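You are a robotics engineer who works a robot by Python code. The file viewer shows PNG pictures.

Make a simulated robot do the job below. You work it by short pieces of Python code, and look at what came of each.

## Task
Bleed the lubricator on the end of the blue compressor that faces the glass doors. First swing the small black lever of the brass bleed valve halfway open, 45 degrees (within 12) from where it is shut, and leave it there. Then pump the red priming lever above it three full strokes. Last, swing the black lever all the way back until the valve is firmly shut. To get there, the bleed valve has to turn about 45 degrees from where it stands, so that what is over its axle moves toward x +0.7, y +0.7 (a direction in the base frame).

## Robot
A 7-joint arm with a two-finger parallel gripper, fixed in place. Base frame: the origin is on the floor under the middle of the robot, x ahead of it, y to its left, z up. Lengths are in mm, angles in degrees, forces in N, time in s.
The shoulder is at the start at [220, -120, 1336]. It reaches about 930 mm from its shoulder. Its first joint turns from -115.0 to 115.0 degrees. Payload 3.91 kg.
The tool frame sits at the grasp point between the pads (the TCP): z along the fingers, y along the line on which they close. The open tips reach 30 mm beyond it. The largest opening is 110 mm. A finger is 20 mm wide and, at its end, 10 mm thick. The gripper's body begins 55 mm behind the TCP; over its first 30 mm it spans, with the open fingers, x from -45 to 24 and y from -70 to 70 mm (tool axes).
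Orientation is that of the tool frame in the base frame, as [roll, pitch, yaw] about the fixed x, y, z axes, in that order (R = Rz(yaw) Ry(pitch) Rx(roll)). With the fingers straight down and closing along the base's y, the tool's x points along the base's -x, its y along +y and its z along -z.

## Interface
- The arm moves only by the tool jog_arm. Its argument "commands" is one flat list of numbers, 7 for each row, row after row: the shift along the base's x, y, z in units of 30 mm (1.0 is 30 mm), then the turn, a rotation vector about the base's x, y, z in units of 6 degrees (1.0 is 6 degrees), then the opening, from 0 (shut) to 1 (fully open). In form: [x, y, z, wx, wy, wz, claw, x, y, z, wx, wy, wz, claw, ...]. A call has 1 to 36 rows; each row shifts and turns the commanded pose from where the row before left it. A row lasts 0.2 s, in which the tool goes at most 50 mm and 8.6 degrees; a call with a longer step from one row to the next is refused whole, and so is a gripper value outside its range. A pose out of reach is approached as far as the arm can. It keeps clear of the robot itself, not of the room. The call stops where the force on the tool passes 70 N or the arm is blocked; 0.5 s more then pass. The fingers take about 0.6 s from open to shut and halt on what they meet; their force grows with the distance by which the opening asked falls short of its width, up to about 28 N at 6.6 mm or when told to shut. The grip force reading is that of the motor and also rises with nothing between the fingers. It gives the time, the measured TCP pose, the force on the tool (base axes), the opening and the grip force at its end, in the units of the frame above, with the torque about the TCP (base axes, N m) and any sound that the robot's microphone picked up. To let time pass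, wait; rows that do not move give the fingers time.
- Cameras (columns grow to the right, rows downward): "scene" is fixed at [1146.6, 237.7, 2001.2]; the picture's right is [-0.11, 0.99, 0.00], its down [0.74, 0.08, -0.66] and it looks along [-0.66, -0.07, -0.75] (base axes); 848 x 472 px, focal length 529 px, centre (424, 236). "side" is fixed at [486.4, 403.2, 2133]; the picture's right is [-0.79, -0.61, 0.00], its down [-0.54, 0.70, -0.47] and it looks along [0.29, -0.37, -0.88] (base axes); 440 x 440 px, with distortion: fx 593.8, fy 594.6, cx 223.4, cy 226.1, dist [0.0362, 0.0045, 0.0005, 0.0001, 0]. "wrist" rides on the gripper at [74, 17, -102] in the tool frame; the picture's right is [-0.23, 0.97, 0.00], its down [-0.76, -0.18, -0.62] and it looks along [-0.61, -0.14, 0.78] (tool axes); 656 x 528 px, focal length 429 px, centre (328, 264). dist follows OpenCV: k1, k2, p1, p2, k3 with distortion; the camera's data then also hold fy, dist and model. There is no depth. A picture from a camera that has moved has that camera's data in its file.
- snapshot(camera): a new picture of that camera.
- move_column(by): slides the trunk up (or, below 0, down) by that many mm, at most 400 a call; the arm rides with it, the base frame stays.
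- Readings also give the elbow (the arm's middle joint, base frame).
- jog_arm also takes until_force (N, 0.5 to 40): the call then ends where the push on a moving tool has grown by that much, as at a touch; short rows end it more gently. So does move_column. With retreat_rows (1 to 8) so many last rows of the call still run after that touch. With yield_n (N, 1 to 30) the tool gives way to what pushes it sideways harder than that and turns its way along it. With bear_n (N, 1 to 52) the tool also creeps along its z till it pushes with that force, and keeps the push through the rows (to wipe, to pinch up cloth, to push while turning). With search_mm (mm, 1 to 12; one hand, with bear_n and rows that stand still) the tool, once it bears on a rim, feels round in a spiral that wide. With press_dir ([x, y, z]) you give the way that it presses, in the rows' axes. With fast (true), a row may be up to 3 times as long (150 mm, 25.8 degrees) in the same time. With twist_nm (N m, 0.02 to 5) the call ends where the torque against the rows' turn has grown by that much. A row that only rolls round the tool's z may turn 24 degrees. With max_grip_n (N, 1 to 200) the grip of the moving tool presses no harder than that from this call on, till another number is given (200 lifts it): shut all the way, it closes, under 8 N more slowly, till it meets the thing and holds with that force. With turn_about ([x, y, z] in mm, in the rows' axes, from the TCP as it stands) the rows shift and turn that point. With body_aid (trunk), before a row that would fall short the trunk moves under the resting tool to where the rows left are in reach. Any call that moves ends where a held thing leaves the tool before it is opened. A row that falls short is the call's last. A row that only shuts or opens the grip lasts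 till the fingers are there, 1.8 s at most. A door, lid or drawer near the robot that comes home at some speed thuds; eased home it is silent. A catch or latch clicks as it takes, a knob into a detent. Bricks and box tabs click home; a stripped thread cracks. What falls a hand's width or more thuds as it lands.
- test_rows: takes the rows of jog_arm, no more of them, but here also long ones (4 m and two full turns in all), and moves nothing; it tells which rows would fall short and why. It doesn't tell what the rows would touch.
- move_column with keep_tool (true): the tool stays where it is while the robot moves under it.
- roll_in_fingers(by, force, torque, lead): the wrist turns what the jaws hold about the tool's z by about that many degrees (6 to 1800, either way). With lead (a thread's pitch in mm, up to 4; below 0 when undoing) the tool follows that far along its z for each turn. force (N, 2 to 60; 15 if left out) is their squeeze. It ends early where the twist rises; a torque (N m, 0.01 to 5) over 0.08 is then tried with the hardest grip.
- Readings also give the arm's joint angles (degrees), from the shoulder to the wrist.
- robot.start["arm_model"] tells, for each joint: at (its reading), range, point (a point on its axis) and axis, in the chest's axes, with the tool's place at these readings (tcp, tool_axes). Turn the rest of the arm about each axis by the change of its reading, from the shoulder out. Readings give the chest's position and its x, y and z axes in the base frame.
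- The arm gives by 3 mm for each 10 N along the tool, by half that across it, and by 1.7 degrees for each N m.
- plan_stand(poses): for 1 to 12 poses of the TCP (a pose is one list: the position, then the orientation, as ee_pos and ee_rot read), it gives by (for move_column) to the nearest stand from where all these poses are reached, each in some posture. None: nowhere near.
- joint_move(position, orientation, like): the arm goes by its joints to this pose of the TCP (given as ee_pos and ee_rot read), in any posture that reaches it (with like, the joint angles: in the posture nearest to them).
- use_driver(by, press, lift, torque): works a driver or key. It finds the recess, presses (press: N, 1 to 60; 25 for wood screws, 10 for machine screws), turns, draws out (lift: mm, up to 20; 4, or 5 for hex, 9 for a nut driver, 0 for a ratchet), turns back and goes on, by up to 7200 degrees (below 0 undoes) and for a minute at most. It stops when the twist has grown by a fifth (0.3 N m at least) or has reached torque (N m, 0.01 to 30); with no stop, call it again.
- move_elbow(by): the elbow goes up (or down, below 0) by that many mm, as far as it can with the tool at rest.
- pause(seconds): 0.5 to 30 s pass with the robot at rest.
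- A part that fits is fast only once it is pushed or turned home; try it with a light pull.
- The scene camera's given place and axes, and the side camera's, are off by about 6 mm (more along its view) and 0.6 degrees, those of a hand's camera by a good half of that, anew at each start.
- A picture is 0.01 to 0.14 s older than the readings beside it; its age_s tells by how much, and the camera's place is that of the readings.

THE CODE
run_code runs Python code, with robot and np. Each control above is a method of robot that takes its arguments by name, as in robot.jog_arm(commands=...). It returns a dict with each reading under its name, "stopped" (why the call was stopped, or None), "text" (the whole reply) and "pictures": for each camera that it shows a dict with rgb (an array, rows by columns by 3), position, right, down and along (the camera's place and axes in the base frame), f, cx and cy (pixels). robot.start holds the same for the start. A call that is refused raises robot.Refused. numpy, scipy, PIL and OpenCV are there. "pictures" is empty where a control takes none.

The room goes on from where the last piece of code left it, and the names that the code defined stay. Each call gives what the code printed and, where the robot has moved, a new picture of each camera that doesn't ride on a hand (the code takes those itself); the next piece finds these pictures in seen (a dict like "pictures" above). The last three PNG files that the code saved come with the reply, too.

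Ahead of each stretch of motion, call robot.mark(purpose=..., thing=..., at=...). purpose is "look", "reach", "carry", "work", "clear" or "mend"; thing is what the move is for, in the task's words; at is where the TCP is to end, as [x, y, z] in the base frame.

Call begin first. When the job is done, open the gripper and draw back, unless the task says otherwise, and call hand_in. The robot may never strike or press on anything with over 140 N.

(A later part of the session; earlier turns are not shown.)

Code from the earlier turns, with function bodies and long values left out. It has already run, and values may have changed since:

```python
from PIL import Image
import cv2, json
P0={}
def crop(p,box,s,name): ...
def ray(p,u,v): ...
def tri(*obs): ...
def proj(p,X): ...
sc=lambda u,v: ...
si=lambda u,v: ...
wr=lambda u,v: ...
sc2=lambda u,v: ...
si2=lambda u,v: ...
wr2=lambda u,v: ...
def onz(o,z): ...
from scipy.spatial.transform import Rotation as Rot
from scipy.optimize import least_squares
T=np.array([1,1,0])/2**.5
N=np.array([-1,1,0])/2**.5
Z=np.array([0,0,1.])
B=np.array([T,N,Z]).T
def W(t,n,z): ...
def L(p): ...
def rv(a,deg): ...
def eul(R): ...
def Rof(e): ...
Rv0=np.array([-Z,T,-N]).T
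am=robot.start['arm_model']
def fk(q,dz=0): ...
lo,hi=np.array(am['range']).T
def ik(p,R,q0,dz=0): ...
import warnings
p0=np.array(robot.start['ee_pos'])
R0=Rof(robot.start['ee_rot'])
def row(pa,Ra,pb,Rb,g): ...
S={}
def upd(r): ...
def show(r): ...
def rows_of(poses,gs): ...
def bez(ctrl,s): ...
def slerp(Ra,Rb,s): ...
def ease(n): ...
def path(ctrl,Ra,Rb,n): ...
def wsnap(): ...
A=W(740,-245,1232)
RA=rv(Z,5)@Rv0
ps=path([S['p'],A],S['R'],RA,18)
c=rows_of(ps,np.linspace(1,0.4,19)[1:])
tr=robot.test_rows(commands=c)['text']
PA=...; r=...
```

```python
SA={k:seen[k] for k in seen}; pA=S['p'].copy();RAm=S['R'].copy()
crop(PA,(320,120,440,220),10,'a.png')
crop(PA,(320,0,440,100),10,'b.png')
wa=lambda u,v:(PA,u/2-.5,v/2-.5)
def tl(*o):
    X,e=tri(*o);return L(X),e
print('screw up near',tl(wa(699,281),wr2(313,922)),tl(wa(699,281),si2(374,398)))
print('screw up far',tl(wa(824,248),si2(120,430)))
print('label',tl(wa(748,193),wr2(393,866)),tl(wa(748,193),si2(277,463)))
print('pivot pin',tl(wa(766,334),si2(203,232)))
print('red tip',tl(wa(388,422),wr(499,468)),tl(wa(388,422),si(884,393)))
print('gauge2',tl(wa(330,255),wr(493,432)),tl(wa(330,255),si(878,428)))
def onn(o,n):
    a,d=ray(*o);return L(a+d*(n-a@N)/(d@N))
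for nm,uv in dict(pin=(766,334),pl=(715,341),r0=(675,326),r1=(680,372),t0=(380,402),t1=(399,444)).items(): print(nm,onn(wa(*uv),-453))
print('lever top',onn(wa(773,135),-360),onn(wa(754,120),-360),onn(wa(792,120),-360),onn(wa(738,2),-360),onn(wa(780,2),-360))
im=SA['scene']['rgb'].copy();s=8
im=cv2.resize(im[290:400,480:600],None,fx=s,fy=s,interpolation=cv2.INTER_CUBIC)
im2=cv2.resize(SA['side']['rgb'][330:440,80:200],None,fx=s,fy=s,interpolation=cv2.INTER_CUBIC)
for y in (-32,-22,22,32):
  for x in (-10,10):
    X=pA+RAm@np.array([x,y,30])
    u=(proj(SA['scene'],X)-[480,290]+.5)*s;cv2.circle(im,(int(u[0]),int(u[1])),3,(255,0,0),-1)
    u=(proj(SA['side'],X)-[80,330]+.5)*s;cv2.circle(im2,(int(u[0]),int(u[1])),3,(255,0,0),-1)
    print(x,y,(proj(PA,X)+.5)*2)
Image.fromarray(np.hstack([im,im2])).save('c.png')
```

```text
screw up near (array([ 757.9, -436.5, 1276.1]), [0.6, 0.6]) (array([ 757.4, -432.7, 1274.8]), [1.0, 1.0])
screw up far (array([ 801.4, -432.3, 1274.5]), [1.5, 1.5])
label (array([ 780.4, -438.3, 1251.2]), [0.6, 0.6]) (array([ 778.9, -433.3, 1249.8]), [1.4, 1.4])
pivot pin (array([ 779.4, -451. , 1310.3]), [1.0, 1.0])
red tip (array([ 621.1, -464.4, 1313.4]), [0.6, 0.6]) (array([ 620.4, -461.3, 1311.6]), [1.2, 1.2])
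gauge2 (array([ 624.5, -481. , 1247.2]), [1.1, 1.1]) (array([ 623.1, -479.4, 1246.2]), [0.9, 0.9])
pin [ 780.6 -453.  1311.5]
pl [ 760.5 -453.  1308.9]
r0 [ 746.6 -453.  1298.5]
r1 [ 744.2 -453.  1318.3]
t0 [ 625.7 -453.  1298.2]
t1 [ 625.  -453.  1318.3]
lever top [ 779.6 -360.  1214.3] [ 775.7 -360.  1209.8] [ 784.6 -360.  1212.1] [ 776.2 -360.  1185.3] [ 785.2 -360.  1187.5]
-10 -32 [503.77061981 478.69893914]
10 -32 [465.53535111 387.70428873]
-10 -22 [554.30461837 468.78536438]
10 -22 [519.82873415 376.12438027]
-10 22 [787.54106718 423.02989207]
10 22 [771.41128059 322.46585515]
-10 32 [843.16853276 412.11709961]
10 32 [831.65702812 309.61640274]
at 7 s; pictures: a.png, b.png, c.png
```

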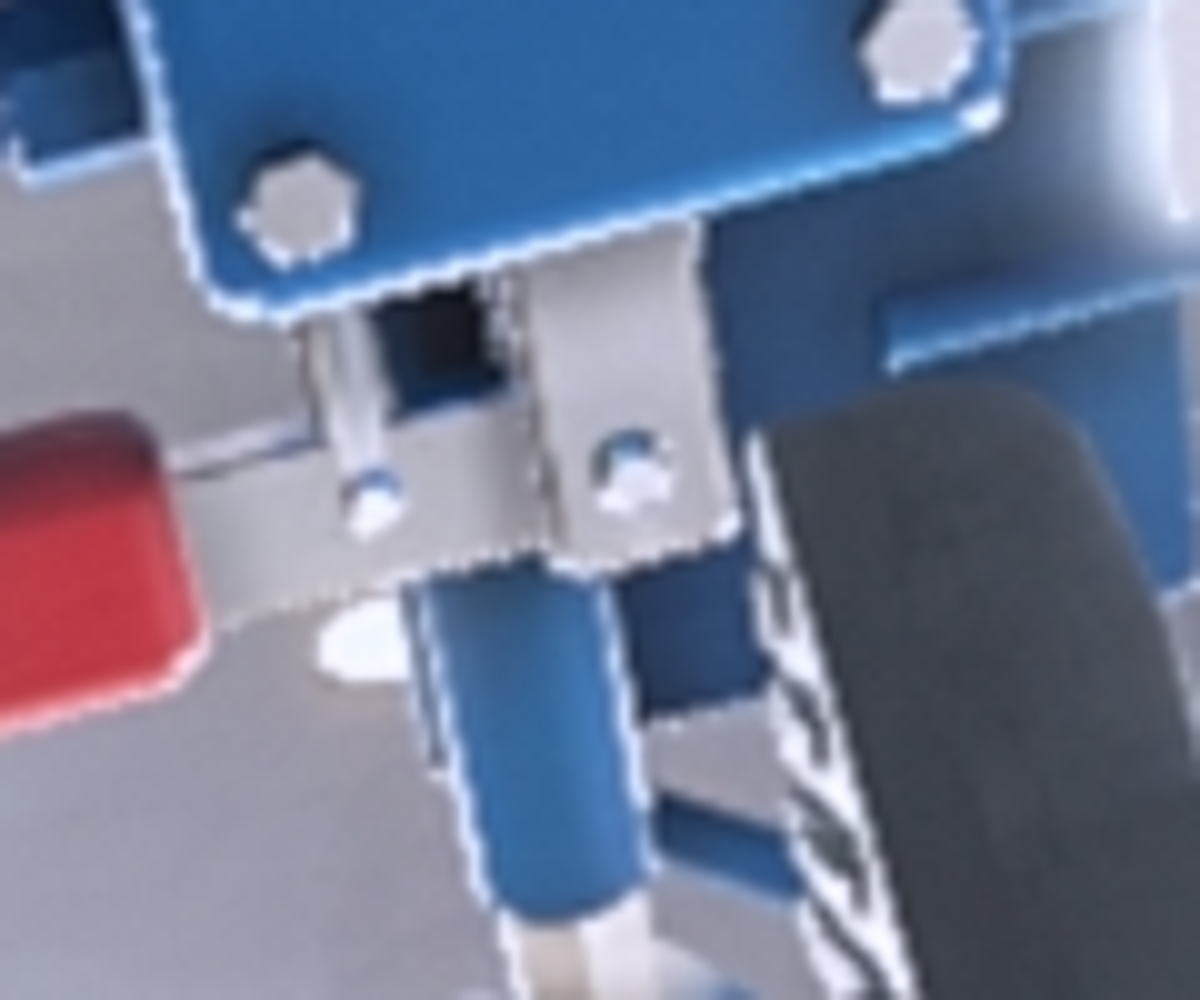

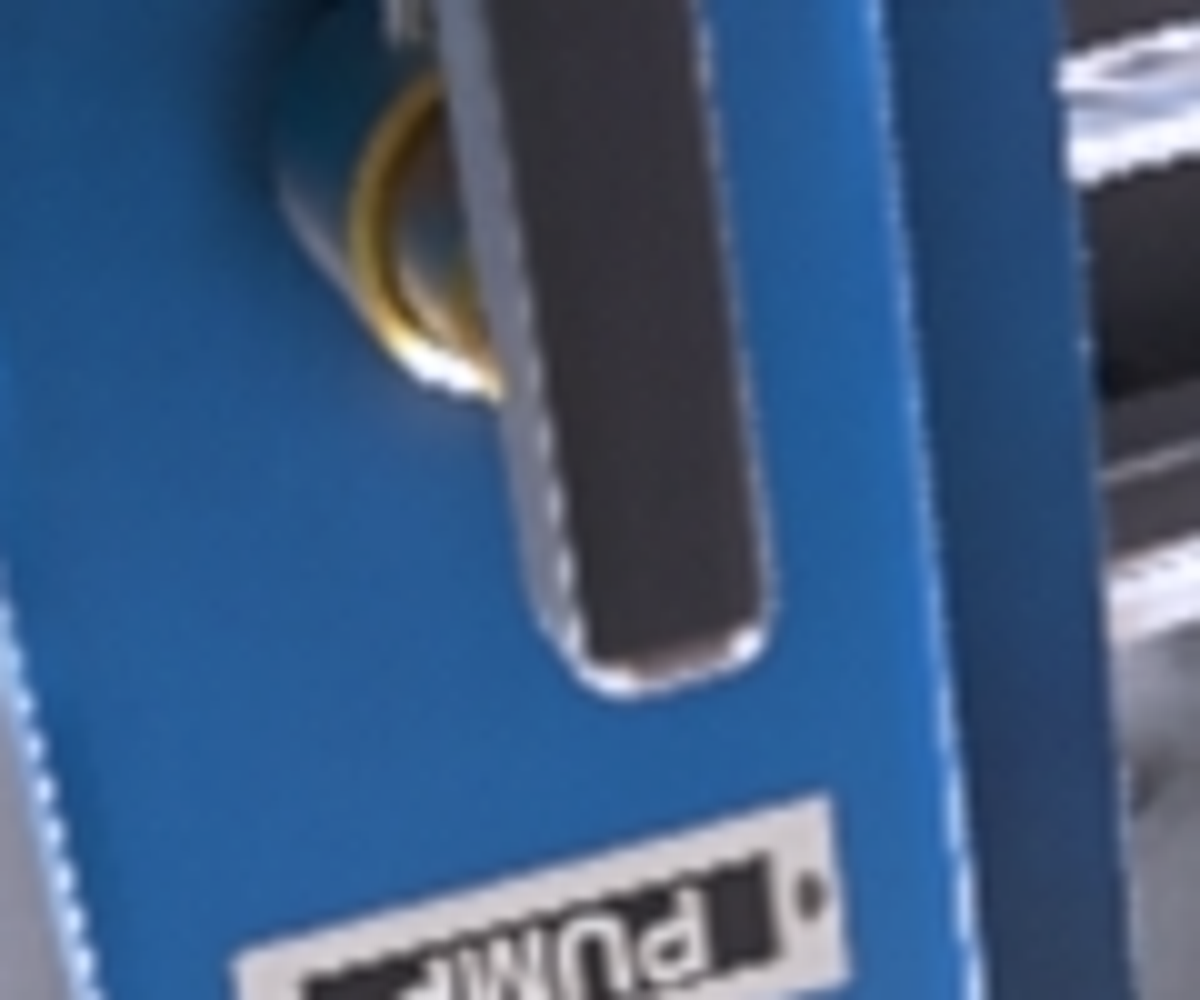

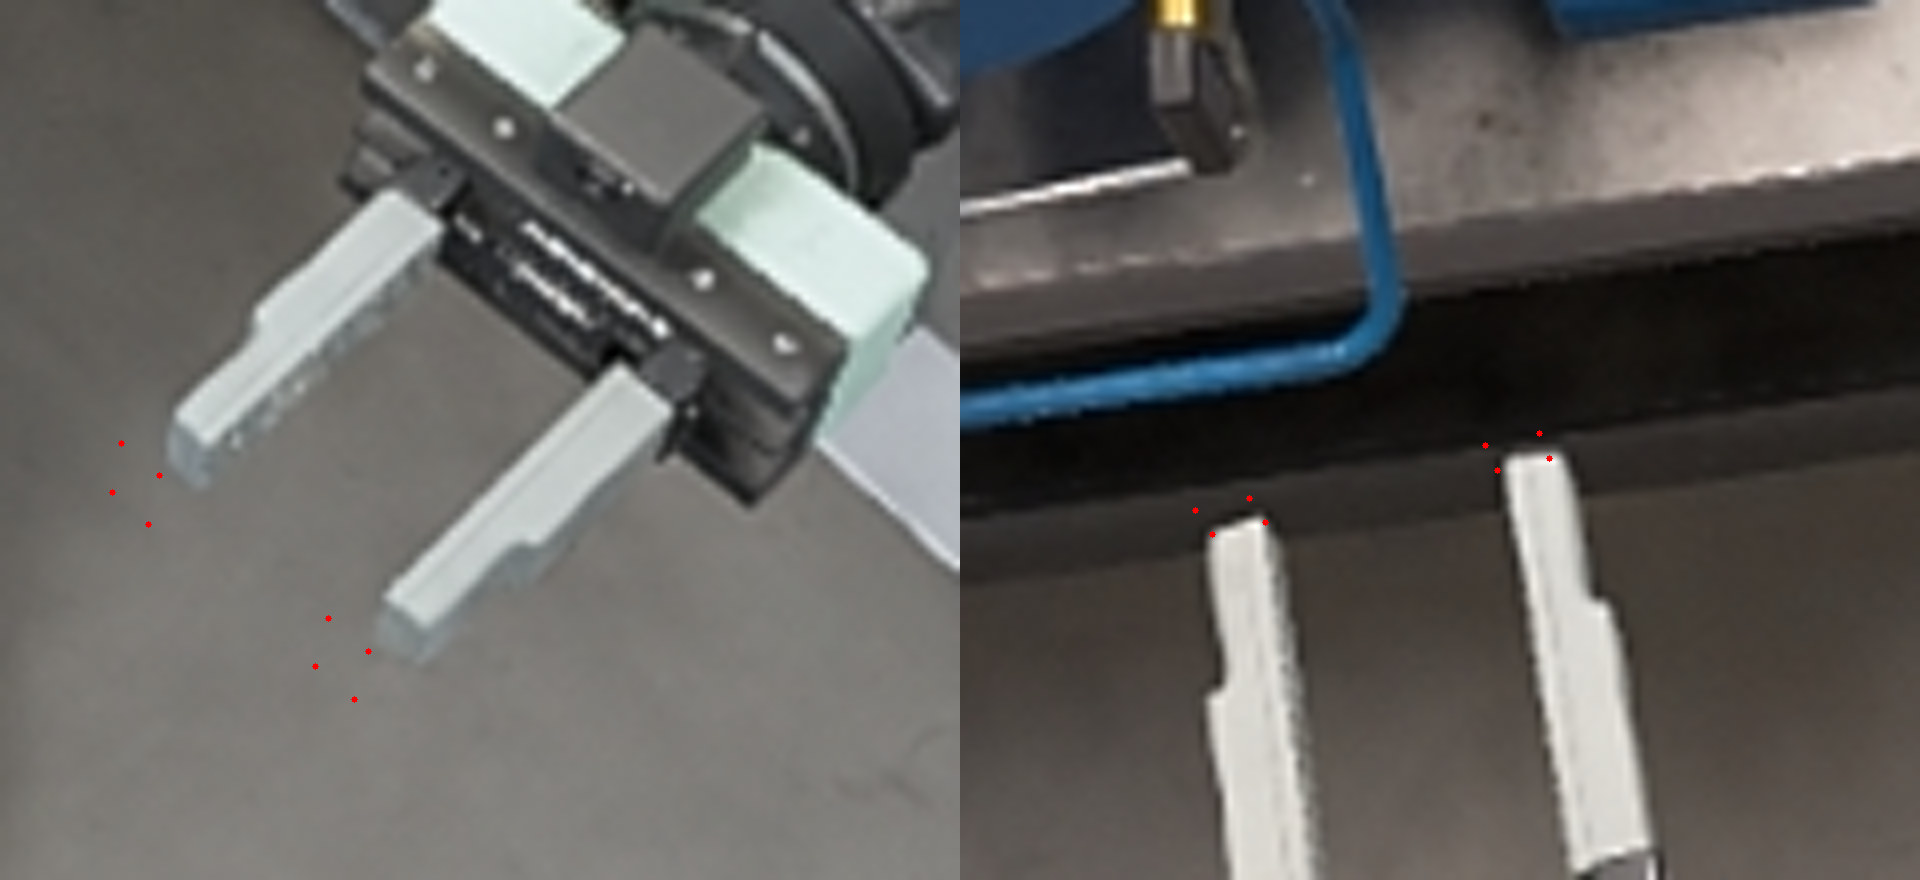

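```python
Bp=W(778,-312,1188)
ps=path([S['p'],W(775,-275,1195),Bp],S['R'],Rv0,7)
c=rows_of(ps,np.linspace(.4,.3,8)[1:])
tr=robot.test_rows(commands=c)['text'];print(tr)
if 'every row' in tr:
    r=upd(robot.jog_arm(commands=c));print(r['text']);show(r)
    PB=wsnap();crop(PB,(0,0,656,528),2,'a.png')
    pB=S['p'].copy();RBm=S['R'].copy()
    SB={k:robot.snapshot(camera=k)['pictures'][k] for k in ('scene','side')}
    crop(SB['scene'],(450,370,540,460),10,'b.png');crop(SB['side'],(70,290,160,400),10,'c.png')
    print(B.T@RBm)
```

```text
every row is in reach
t: 9.4
ee_pos: [770.3, 329.9, 1187.6]
ee_rot: [-112.9, 89.9, -157.6]
ft_force: [0.6, 0.4, -0.1]
ft_torque: [0.02, -0.01, -0.02]
gripper_width: 31.8
gripper_force: 0.0
joint angles: [-62.4, 81.2, -27.9, 29.7, -60.0, 93.0, 107.6]
elbow: [416.2, 213.6, 1261.4]
joints allow a turn about the tool's z of: [70.0, -280.0]
trunk travel left (down, up): [-811.0, 179.0]
chest position: [223.8, 3.7, 1235.7]
chest axes: [[1.0, 0.0, -0.0039], [0.0, 1.0, -0.0035], [0.0039, 0.0035, 1.0]]
t 9.4 tnz [ 778.  -311.4 1187.6] F [ 0.7 -0.1 -0.1] M [ 0.01 -0.02 -0.02] w 31.8 gf 0.0 stop None
[[-1.61130498e-03  9.99984997e-01  5.23541667e-03]
 [ 6.70721528e-04  5.23650302e-03 -9.99986064e-01]
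 [-9.99998477e-01 -1.60777102e-03 -6.79149068e-04]]
at 9 s; pictures: scene, side, a.png, b.png, c.png
```

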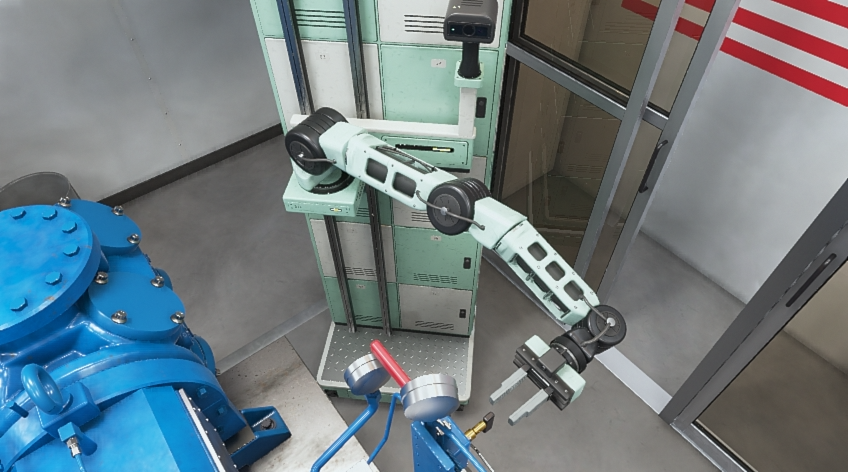

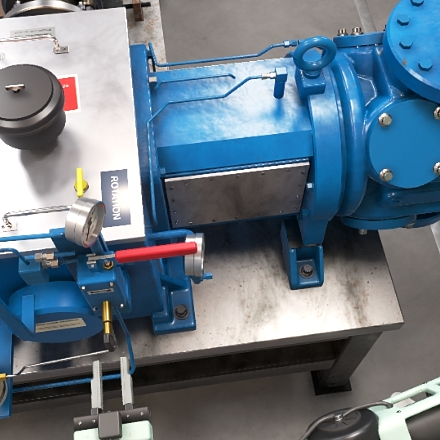

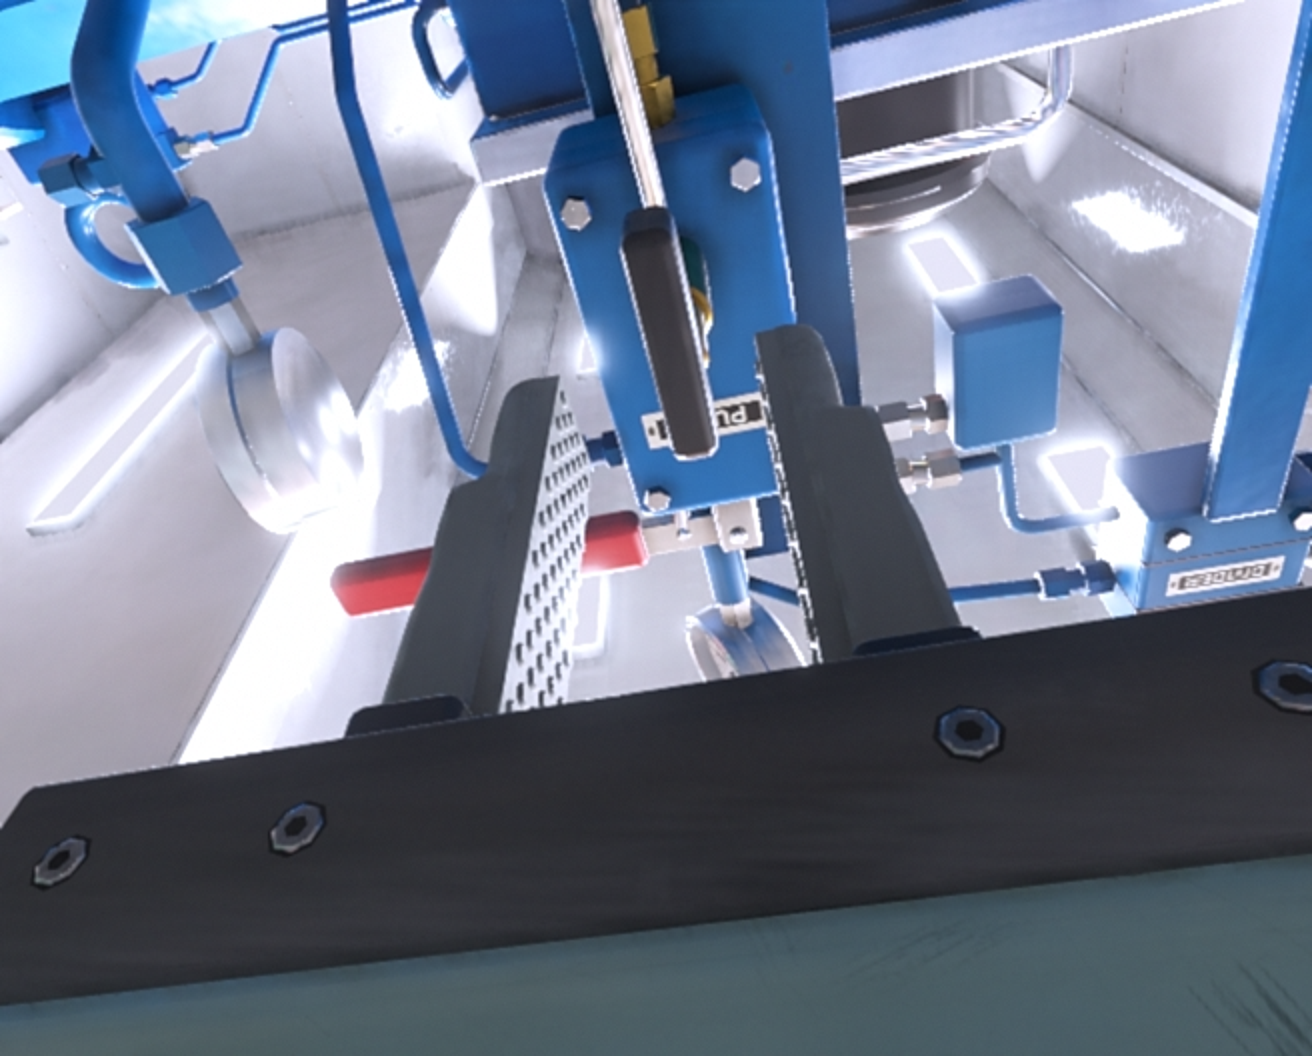

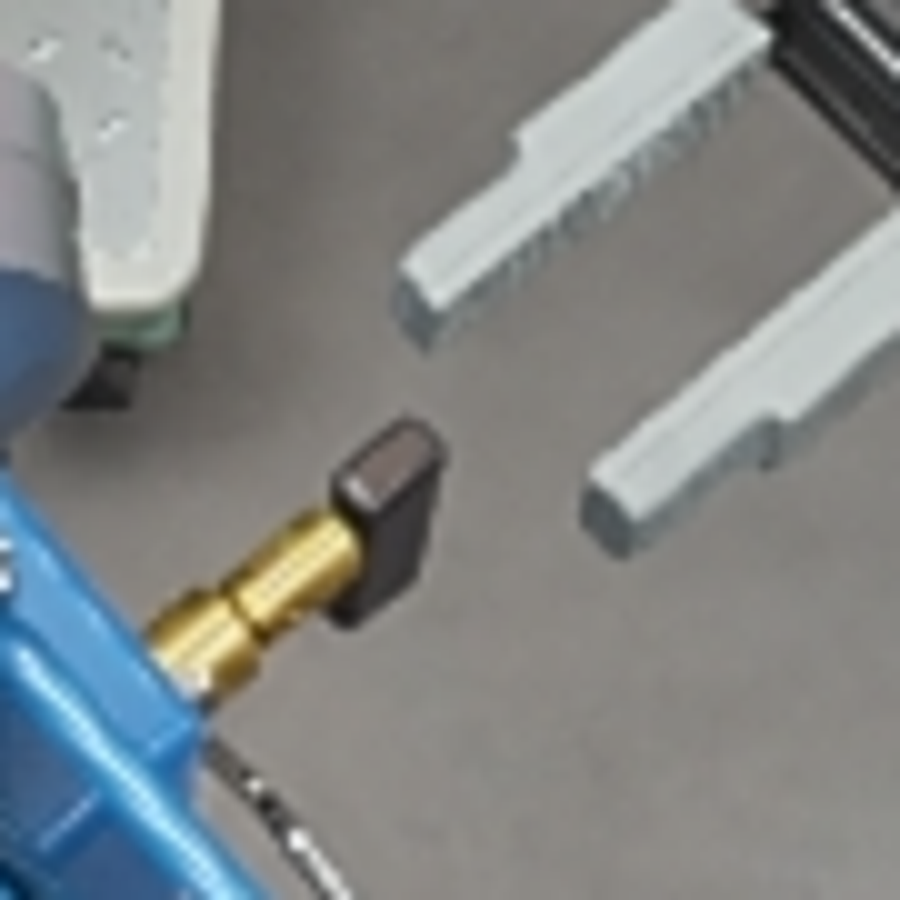

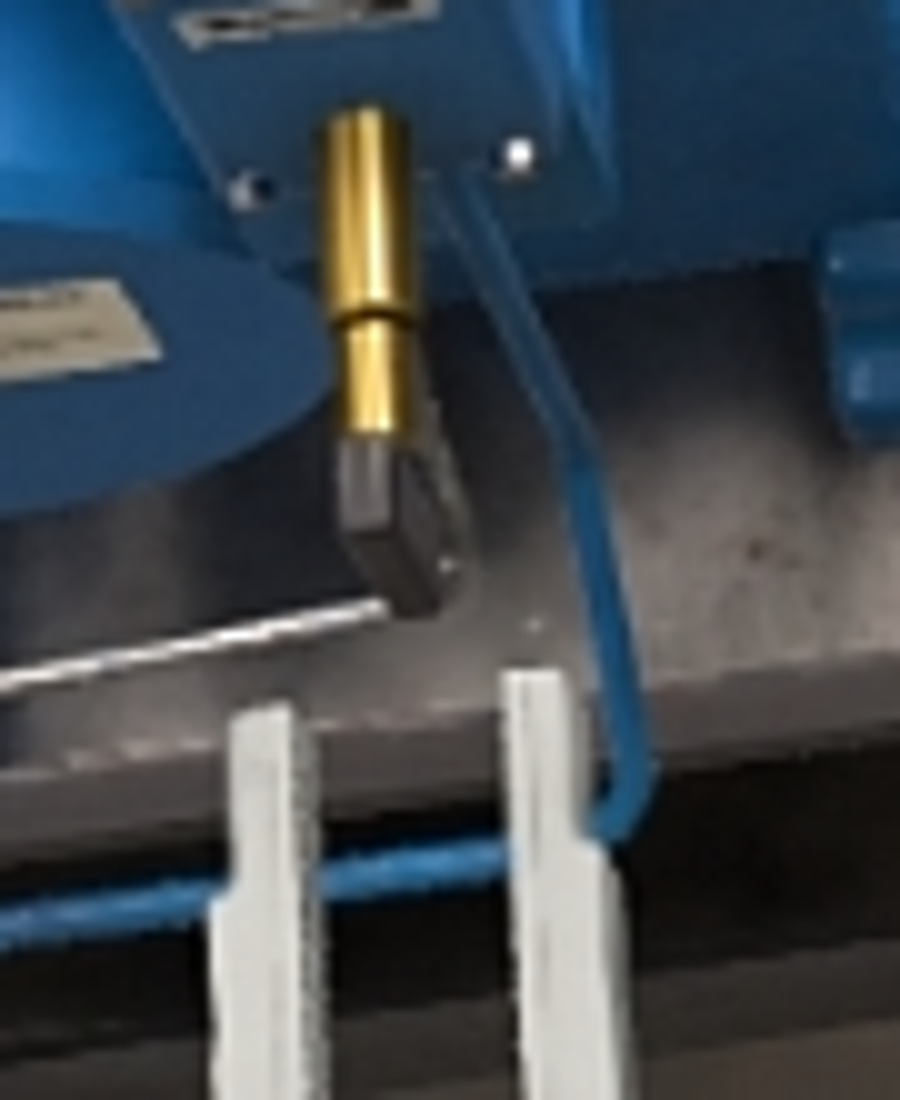

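```python
wb=lambda u,v:(PB,u/2-.5,v/2-.5)
scb=lambda u,v:(P0['scene'],450+u/10-.5,370+v/10-.5)
sib=lambda u,v:(P0['side'],70+u/10-.5,290+v/10-.5)
sca=lambda u,v:(P0['scene'],480+u/8-.5,290+v/8-.5)
sia=lambda u,v:(P0['side'],80+(u-960)/8-.5,330+v/8-.5)
pts={
'sun':[wa(700,282),wr2(313,922),si2(374,398),wb(657,498)],
'suf':[wa(824,249),si2(120,430)],
'sln':[si2(466,588),wr2(215,505),wb(576,214)],
'slf':[si2(220,622),wb(745,174)],
'label':[wa(748,193),wr2(393,866),si2(277,463)],
'pin':[wa(767,335),si2(203,232),wb(738,537)],
'plpin':[wa(714,341),wb(684,531)],
'redtip':[wa(388,422),wr(499,468),si(884,393),wb(339,590),sc(272,112)],
'g2':[wa(330,255),wr(493,432),si(878,428),sc(240,270),wb(282,430)],
'g1':[sc(548,390),si(383,280),wa(774,503)],
'ltopfront':[wa(774,134),wb(696,455),si2(330,925),wr2(672,398),sc2(680,212)],
'lbotfront':[wb(647,232),si2(376,1000),wr2(603,205)],
'div':[wa(1158,320),wb(1179,540)],
'collar':[si2(336,738),wr2(477,513)],
'root':[si2(325,562),wr2(340,645)],
'ltopback':[si2(327,845),wr2(595,460),sc2(566,305)],
'bolt':[si(816,682),wr(487,279)],
'bolt2':[(P0['side'],307,270),wr(288,212)],
}
known=[(pB+RBm@[-9,-20.5,30],scb(418,285)),(pB+RBm@[-9,20.5,30],scb(612,497)),
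(pB+RBm@[-9,-20.5,30],sib(532,670)),(pB+RBm@[-9,20.5,30],sib(260,707)),
(pA+RAm@[-9,-26.5,30],sca(190,428)),(pA+RAm@[-9,26.5,30],sca(405,612)),
(pA+RAm@[-9,-26.5,30],sia(1530,455)),(pA+RAm@[-9,26.5,30],sia(1236,524)),
(pB+RBm@[9,-15.9,30],wb(558,377)),(pB+RBm@[9,15.9,30],wb(756,334)),
(pA+RAm@[9,-22,30],wa(526,383)),(pA+RAm@[9,22,30],wa(791,326))]
def adj(p,x):
    k=0 if p['f']<450 else (1 if p['f']<550 else 2)
    e=x[6*k:6*k+6];M=np.array([p['right'],p['down'],p['along']]).T
    M2=M@Rot.from_rotvec(np.radians(e[3:])).as_matrix()
    q=dict(p);q['position']=p['position']+M@e[:3];q['right'],q['down'],q['along']=M2.T;return q
names=list(pts);X0=np.array([tri(*pts[k])[0] for k in names])
sig=np.array([2,2,3,.35,.35,.35]+[5,5,8,.5,.5,.5]*2)
def res(x):
    o=[x[:18]/sig];X=x[18:].reshape(-1,3)
    for k,P in zip(names,X):
        for p,u,v in pts[k]: o.append((proj(adj(p,x),P)-[u,v])/(1.5 if k in('g1','g2','redtip') else .6))
    for P,(p,u,v) in known: o.append((proj(adj(p,x),P)-[u,v])/(1.5 if p['f']<450 else .6))
    return np.concatenate(o)
s=least_squares(res,np.r_[np.zeros(18),X0.ravel()],loss='soft_l1')
CX=s.x[:18];print(CX.reshape(3,6).round(2),np.sqrt(np.mean(s.fun**2)))
for k,P in zip(names,s.x[18:].reshape(-1,3)):print(k,L(P))
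A_=lambda o:(adj(o[0],CX),o[1],o[2])
# collar ring overlay
def overlay(p,Ps,box,s,name):
    q=adj(p,CX);im=cv2.resize(p['rgb'][box[1]:box[3],box[0]:box[2]],None,fx=s,fy=s,interpolation=cv2.INTER_CUBIC)
    for P in Ps:
        u=(proj(q,P)-box[:2]+.5)*s;cv2.circle(im,(int(u[0]),int(u[1])),2,(0,255,0),-1)
    Image.fromarray(im).save(name)
C=dict(zip(names,s.x[18:].reshape(-1,3)))
ring=[C[k]+7*(np.cos(a)*T+np.sin(a)*Z) for a in np.linspace(0,6.28,24) for k in('collar','root')]
overlay(PA,ring,np.array((320,0,440,100)),8,'a.png');overlay(PB,ring,np.array((280,90,400,240)),7,'b.png')
```

```text
[[-1.75 -0.1   1.39  0.05  0.19 -0.33]
 [-0.38  3.02 10.74 -0.36 -0.57  0.07]
 [-2.88  0.05  1.93  0.09  0.07  0.22]] 0.6627932374831556
sun [ 757.2 -435.1 1275.5]
suf [ 801.8 -434.9 1275.4]
sln [ 756.3 -435.1 1181.6]
slf [ 800.6 -434.9 1181.2]
label [ 779.1 -436.2 1250.5]
pin [ 779.4 -452.8 1311.4]
plpin [ 759.2 -463.9 1313.4]
redtip [ 620.5 -462.2 1312.3]
g2 [ 623.1 -480.  1247. ]
g1 [ 771.2 -475.1 1409.3]
ltopfront [ 778.8 -363.4 1214.5]
lbotfront [ 779.4 -363.2 1165.6]
div [ 934.  -449.6 1345. ]
collar [ 778.2 -401.9 1202.3]
root [ 779.2 -436.2 1200.7]
ltopback [ 778.5 -377.9 1213.8]
bolt [ 669.4 -572.   746.2]
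bolt2 [ 343.3 -633.4  757.8]
at 9 s; pictures: a.png, b.png
```

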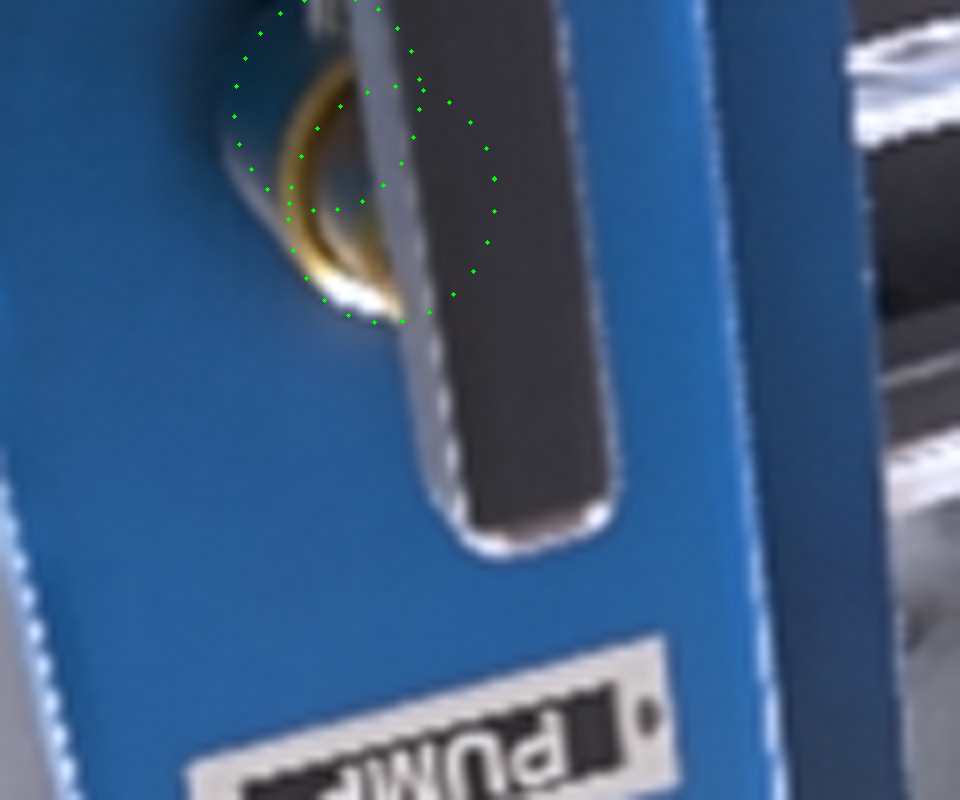

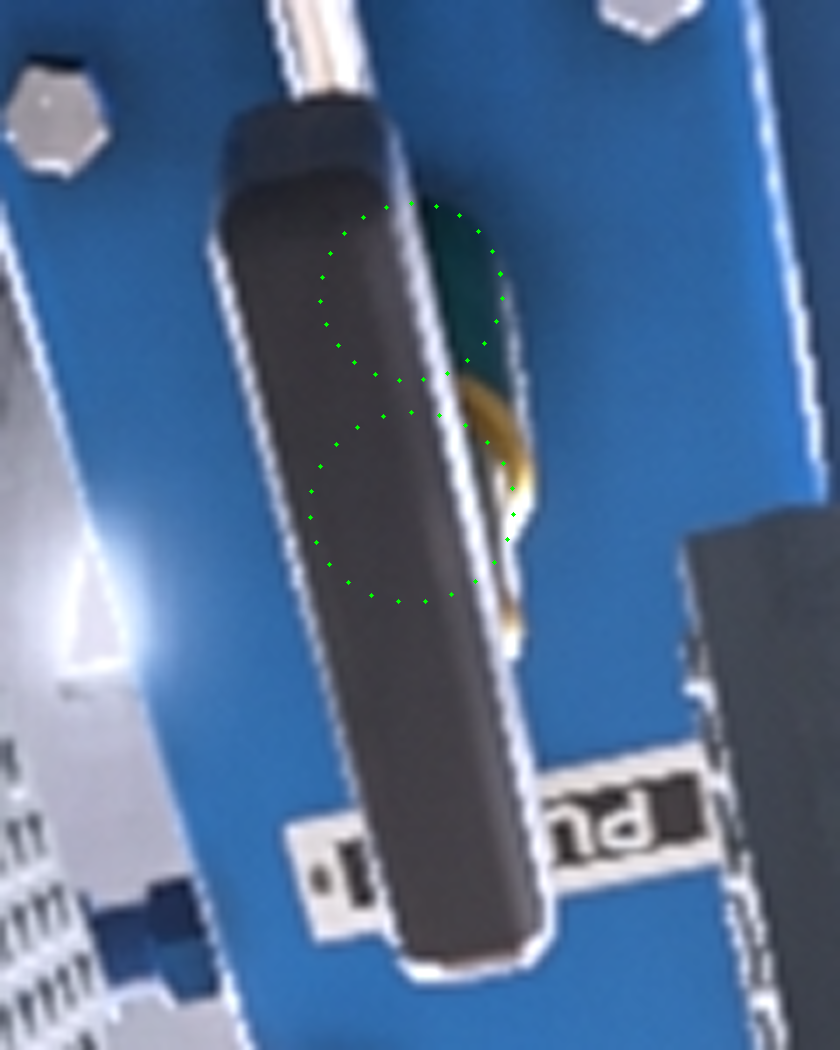

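```python
G=W(779,-353,1182);AX=W(779,-371,1201)
ps=path([S['p'],G],S['R'],Rv0,5)
c=rows_of(ps,[.29,.26,.23,.2,.2])+[0,0,0,0,0,0,0]
tr=robot.test_rows(commands=c)['text'];print(tr)
if 'every row' in tr:
    r=upd(robot.jog_arm(commands=c));print(r['text']);show(r)
    PG=wsnap();crop(PG,(164,64,492,364),3,'a.png');print(B.T@S['R'])
    crop(robot.snapshot(camera='side')['pictures']['side'],(70,290,160,400),8,'c.png')
```

```text
every row is in reach
t: 11.5
ee_pos: [799.7, 302.5, 1182.6]
ee_rot: [-101.4, 89.7, -146.6]
ft_force: [-3.0, -2.2, 0.4]
ft_torque: [0.05, -0.04, 0.13]
gripper_width: 10.0
gripper_force: 28.5
joint angles: [-59.9, 80.4, -28.6, 32.9, -60.2, 89.3, 109.3]
elbow: [428.5, 198.9, 1265.6]
joints allow a turn about the tool's z of: [60.0, -280.0]
trunk travel left (down, up): [-811.0, 179.0]
chest position: [223.7, 3.5, 1235.7]
chest axes: [[1.0, -0.0001, -0.0038], [0.0, 1.0, -0.0034], [0.0038, 0.0034, 1.0]]
t 11.5 tnz [ 779.4 -351.6 1182.6] F [-3.7  0.6  0.4] M [ 0.01 -0.06  0.13] w 10.0 gf 28.5 stop None
[[-0.00512902  0.99998074 -0.00349331]
 [ 0.00105284 -0.00348795 -0.99999336]
 [-0.99998629 -0.00513266 -0.00103493]]
at 12 s; pictures: scene, side, a.png, c.png
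```

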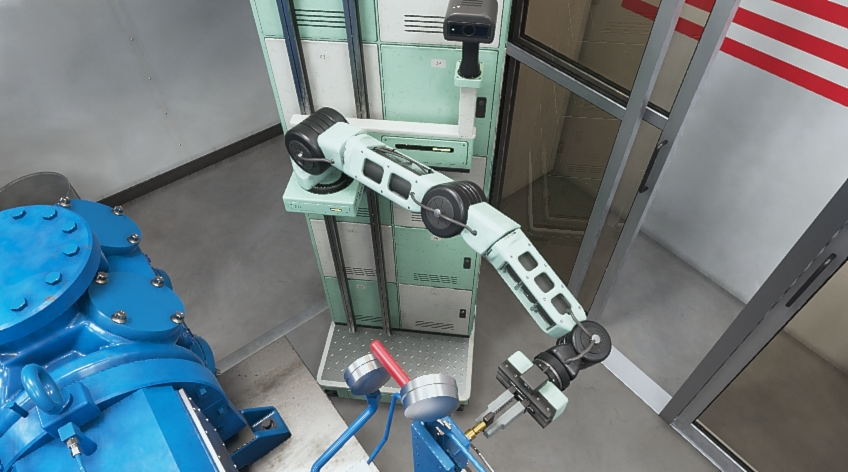

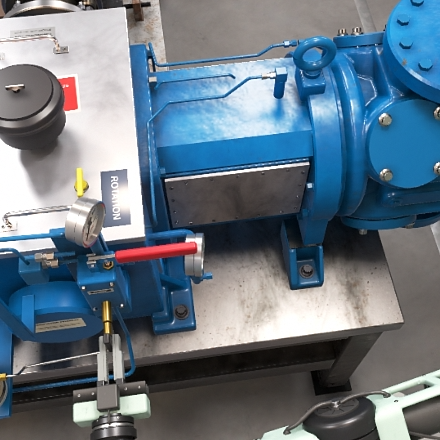

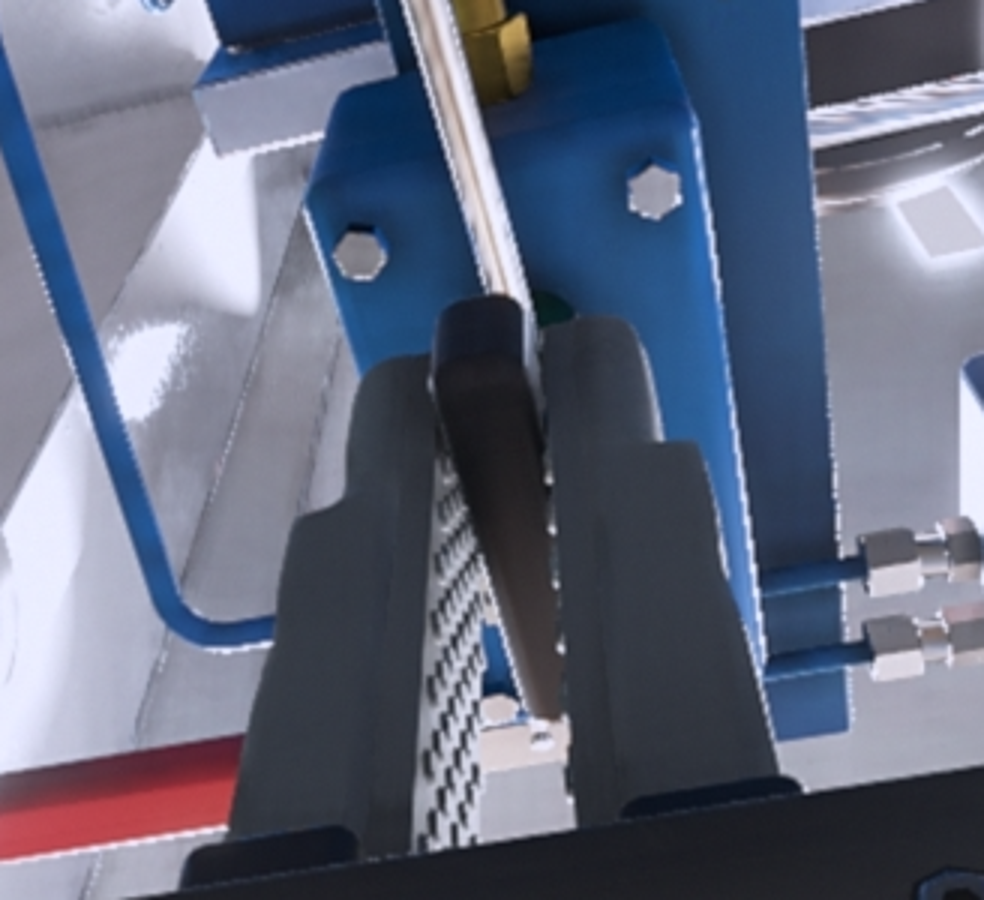

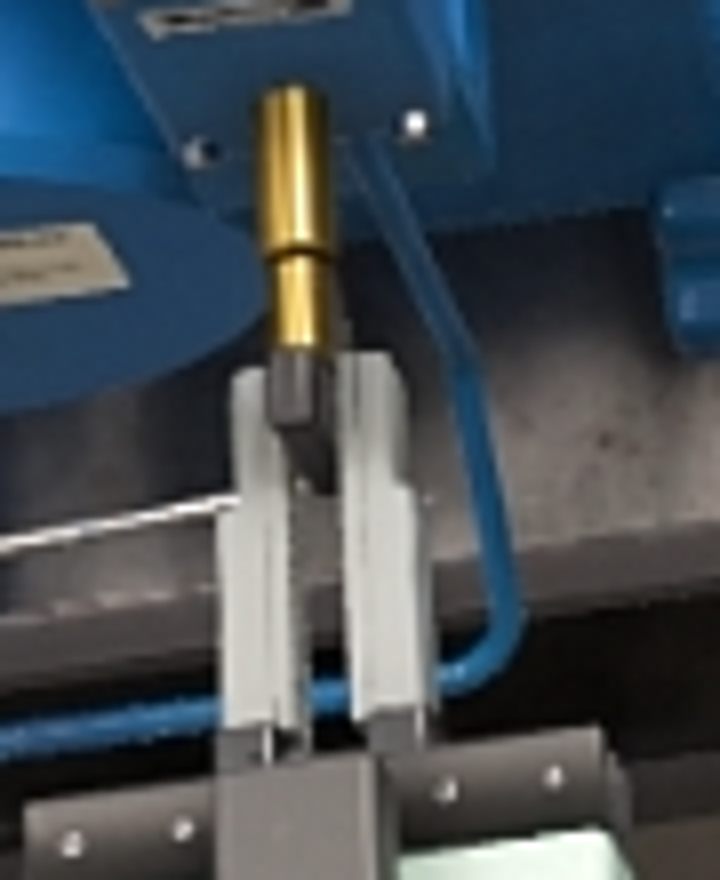

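```python
pG=S['p'].copy();RG=S['R'].copy();AX=W(778.8,-371,1201)
def arc(p,R,ax,angs): return [(ax+rv(N,a)@(p-ax),rv(N,a)@R) for a in angs]
ps=arc(pG,RG,AX,45.5*ease(10))
robot.mark(purpose='work',thing='small black lever of the brass bleed valve',at=[float(x) for x in ps[-1][0].round()])
c=rows_of(ps,[0]*10)
tr=robot.test_rows(commands=c)['text'];print(tr)
if 'every row' in tr:
    r=upd(robot.jog_arm(commands=c,twist_nm=1.5));print(r['text']);show(r)
    print(L(np.degrees(Rot.from_matrix(S['R']@RG.T).as_rotvec())))
    PH=wsnap();crop(PH,(0,0,656,528),2,'a.png')
    crop(robot.snapshot(camera='side')['pictures']['side'],(70,290,160,400),8,'c.png')
```

```text
every row is in reach
t: 13.8
ee_pos: [791.7, 294.5, 1187.7]
ee_rot: [-90.0, 44.4, -135.0]
ft_force: [5.5, 4.2, -1.6]
ft_torque: [0.01, 0.02, -0.04]
gripper_width: 10.0
gripper_force: 27.6
joint angles: [-61.6, 75.4, -26.2, 43.1, -63.3, 87.5, 68.9]
elbow: [414.7, 203.9, 1297.9]
joints allow a turn about the tool's z of: [110.0, -240.0]
trunk travel left (down, up): [-811.0, 179.0]
chest position: [224.6, 4.5, 1236.8]
chest axes: [[1.0, 0.0, -0.0043], [0.0, 1.0, -0.0037], [0.0043, 0.0037, 1.0]]
t 13.8 tnz [ 768.1 -351.6 1187.7] F [ 6.9 -0.9 -1.6] M [ 0.02  0.01 -0.04] w 10.0 gf 27.6 stop None
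[ 0.  45.3  0.2]
at 14 s; pictures: scene, side, a.png, c.png
```

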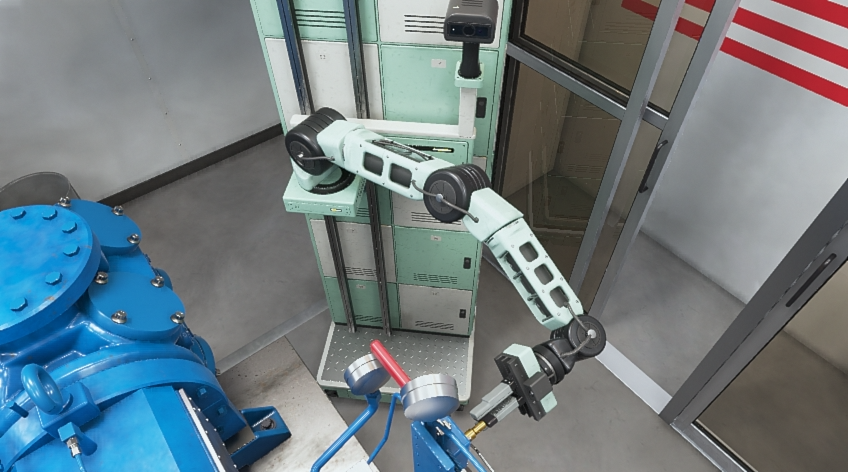

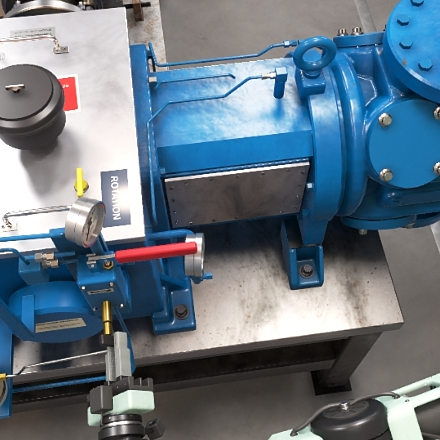

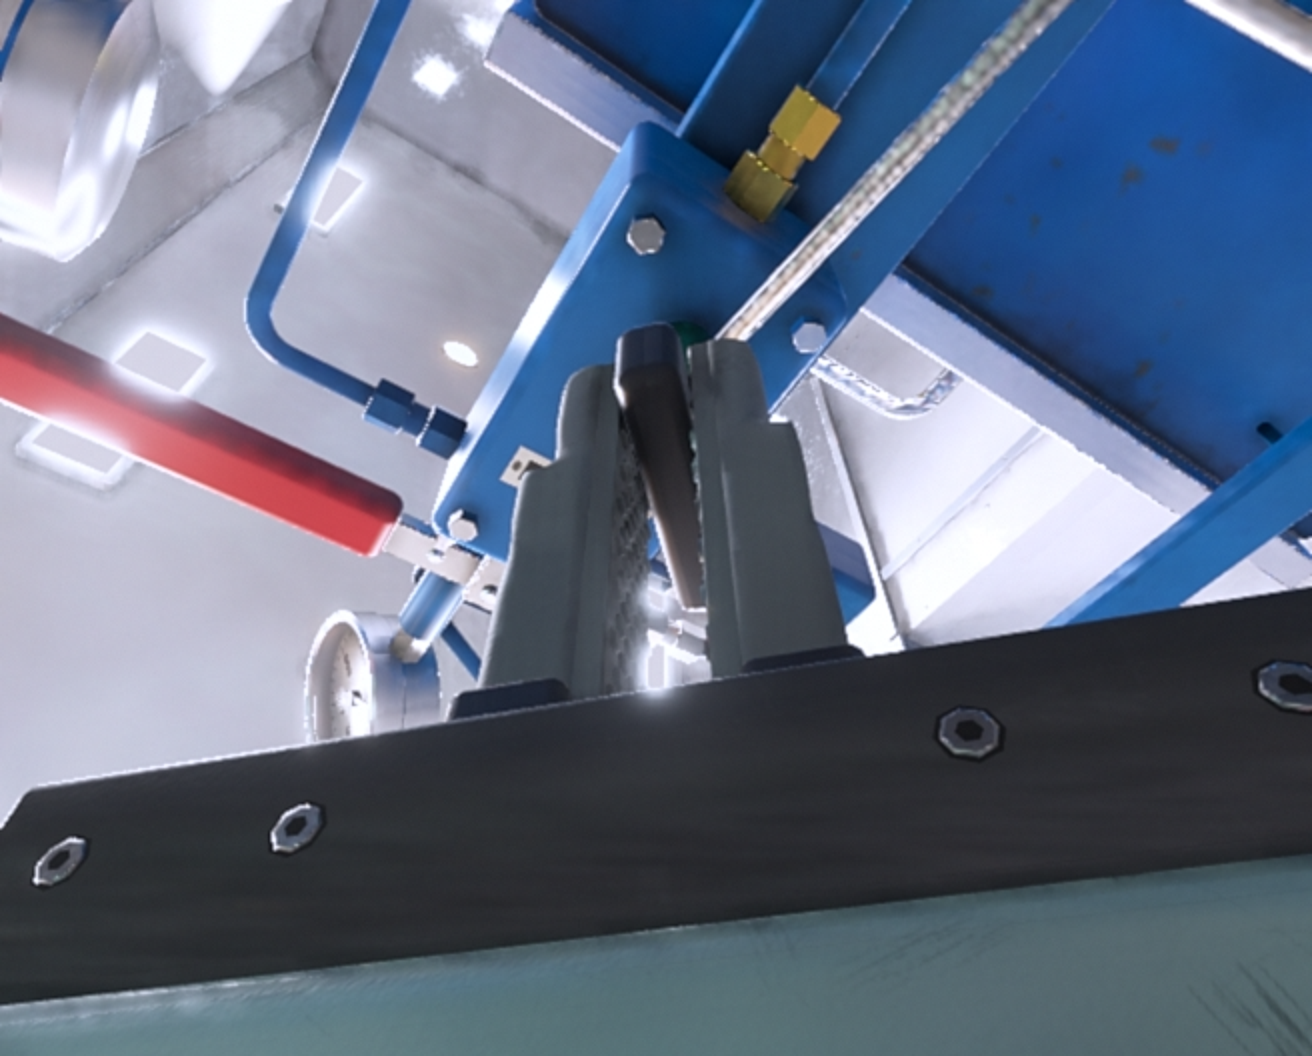

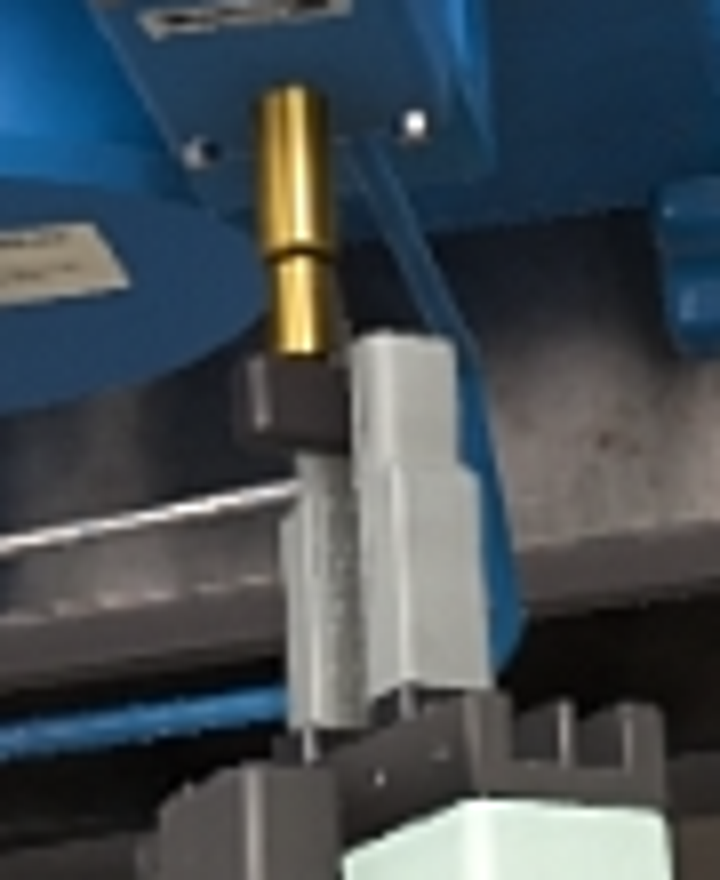

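```python
pH=S['p'].copy();RH=S['R'].copy()
wh=lambda u,v:(PH,u/2-.5,v/2-.5)
ta=lambda *o:tl(*[A_(x) for x in o])
print('bend',ta(wa(508,279),wb(466,459),wh(262,332)))
print('nut',ta(wa(610,266),wh(388,406)))
print('pin',ta(wa(767,335),wb(738,537),wh(487,596)))
print('sun',ta(wa(700,282),wb(657,498),wh(462,526)))
print('red root top front corner',ta(wa(680,371),wb(645,563),wh(372,557)))
for n in (-454,-456):
  print('top front',onn(A_(wa(680,372)),n),onn(A_(wa(399,444)),n),onn(A_(wb(350,614)),n),onn(A_(wh(0,402)),n),onn(A_(wh(365,557)),n))
for n in (-468,-470):
  print('bottom back',onn(A_(wa(665,322)),n),onn(A_(wa(388,396)),n),onn(A_(wb(342,564)),n),onn(A_(wh(0,313)),n),onn(A_(wh(395,494)),n))
print('gauge2',onn(A_(wa(333,353)),-480),onn(A_(wa(402,330)),-480),onn(A_(wb(270,530)),-480),onn(A_(wb(340,505)),-480))
```

```text
bend (array([ 690.1, -464.2, 1266.9]), [2.2, 2.1, 2.5])
nut (array([ 727.9, -467.1, 1273.7]), [1.3, 1.3])
pin (array([ 779.7, -448.4, 1308.3]), [0.7, 0.5, 0.9])
sun (array([ 757.9, -432.4, 1273.9]), [1.1, 0.8, 1.3])
red root top front corner (array([ 743.9, -452.3, 1316.2]), [0.8, 0.6, 1.0])
top front [ 743.3 -454.  1318.3] [ 624.1 -454.  1319.2] [ 624.  -454.  1317.6] [ 640.8 -454.  1319.8] [ 743.2 -454.  1318.7]
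top front [ 743.3 -456.  1319.3] [ 623.4 -456.  1320.2] [ 622.6 -456.  1319.3] [ 640.  -456.  1321.7] [ 743.4 -456.  1320.6]
bottom back [ 742.  -468.  1302.2] [ 623.7 -468.  1303.9] [ 623.1 -468.  1303.2] [ 631.1 -468.  1303.3] [ 742.9 -468.  1302.5]
bottom back [ 742.  -470.  1303.2] [ 622.9 -470.  1304.8] [ 621.8 -470.  1304.7] [ 630.2 -470.  1305. ] [ 743.1 -470.  1304.1]
gauge2 [ 606.  -480.  1284.9] [ 636.8 -480.  1282.8] [ 595.  -480.  1289.1] [ 627.9 -480.  1283.6]
at 14 s; pictures: none, as the robot has not moved
```

```python
robot.mark(purpose='clear',thing='small black lever of the brass bleed valve',at=[float(x) for x in (pH+32*N).round()])
g1=.29
c=[0,0,0,0,0,0,g1]+rows_of([(pH+d*N,RH) for d in (0,6,18,32)],[g1]*3)
r=upd(robot.jog_arm(commands=c));show(r)
PI=wsnap();crop(PI,(0,0,656,528),1.5,'b.png')
Rr=rv(N,90)@Rv0
GR=W(663,-447,1311)
robot.mark(purpose='reach',thing='red priming lever',at=[float(x) for x in GR.round()])
ps=path([S['p'],W(730,-305,1235),W(663,-335,1311),W(663,-405,1311)],S['R'],Rr,11)
c=rows_of(ps,np.minimum(np.linspace(g1,.45,12)[1:],.35))
tr=robot.test_rows(commands=c)['text'];print(tr)
if 'every row' in tr and r['stopped'] is None:
    r=upd(robot.jog_arm(commands=c));print(r['text']);show(r)
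    PJ=wsnap();crop(PJ,(0,0,656,528),2,'a.png')
    crop(robot.snapshot(camera='side')['pictures']['side'],(70,220,250,380),6,'c.png')
```

```text
t 16.7 tnz [ 767.5 -321.2 1189. ] F [-0.4  0.2  0.2] M [ 0.01 -0.04 -0.01] w 32.1 gf 0.1 stop None
every row is in reach
t: 19.9
ee_pos: [753.4, 182.6, 1308.7]
ee_rot: [-89.9, 0.3, -135.0]
ft_force: [0.2, -0.1, 0.2]
ft_torque: [0.02, -0.01, -0.01]
gripper_width: 37.0
gripper_force: 0.2
joint angles: [-66.6, 47.1, -28.5, 82.9, -72.7, 79.2, 34.9]
elbow: [358.2, 148.9, 1473.4]
joints allow a turn about the tool's z of: [140.0, -200.0]
trunk travel left (down, up): [-811.0, 179.0]
chest position: [224.6, 4.1, 1235.6]
chest axes: [[1.0, -0.0001, -0.0038], [0.0, 1.0, -0.0033], [0.0038, 0.0033, 1.0]]
t 19.9 tnz [ 661.9 -403.6 1308.7] F [ 0.1 -0.2  0.2] M [ 0.01 -0.02 -0.01] w 37.0 gf 0.2 stop None
at 20 s; pictures: scene, side, b.png, a.png, c.png
```

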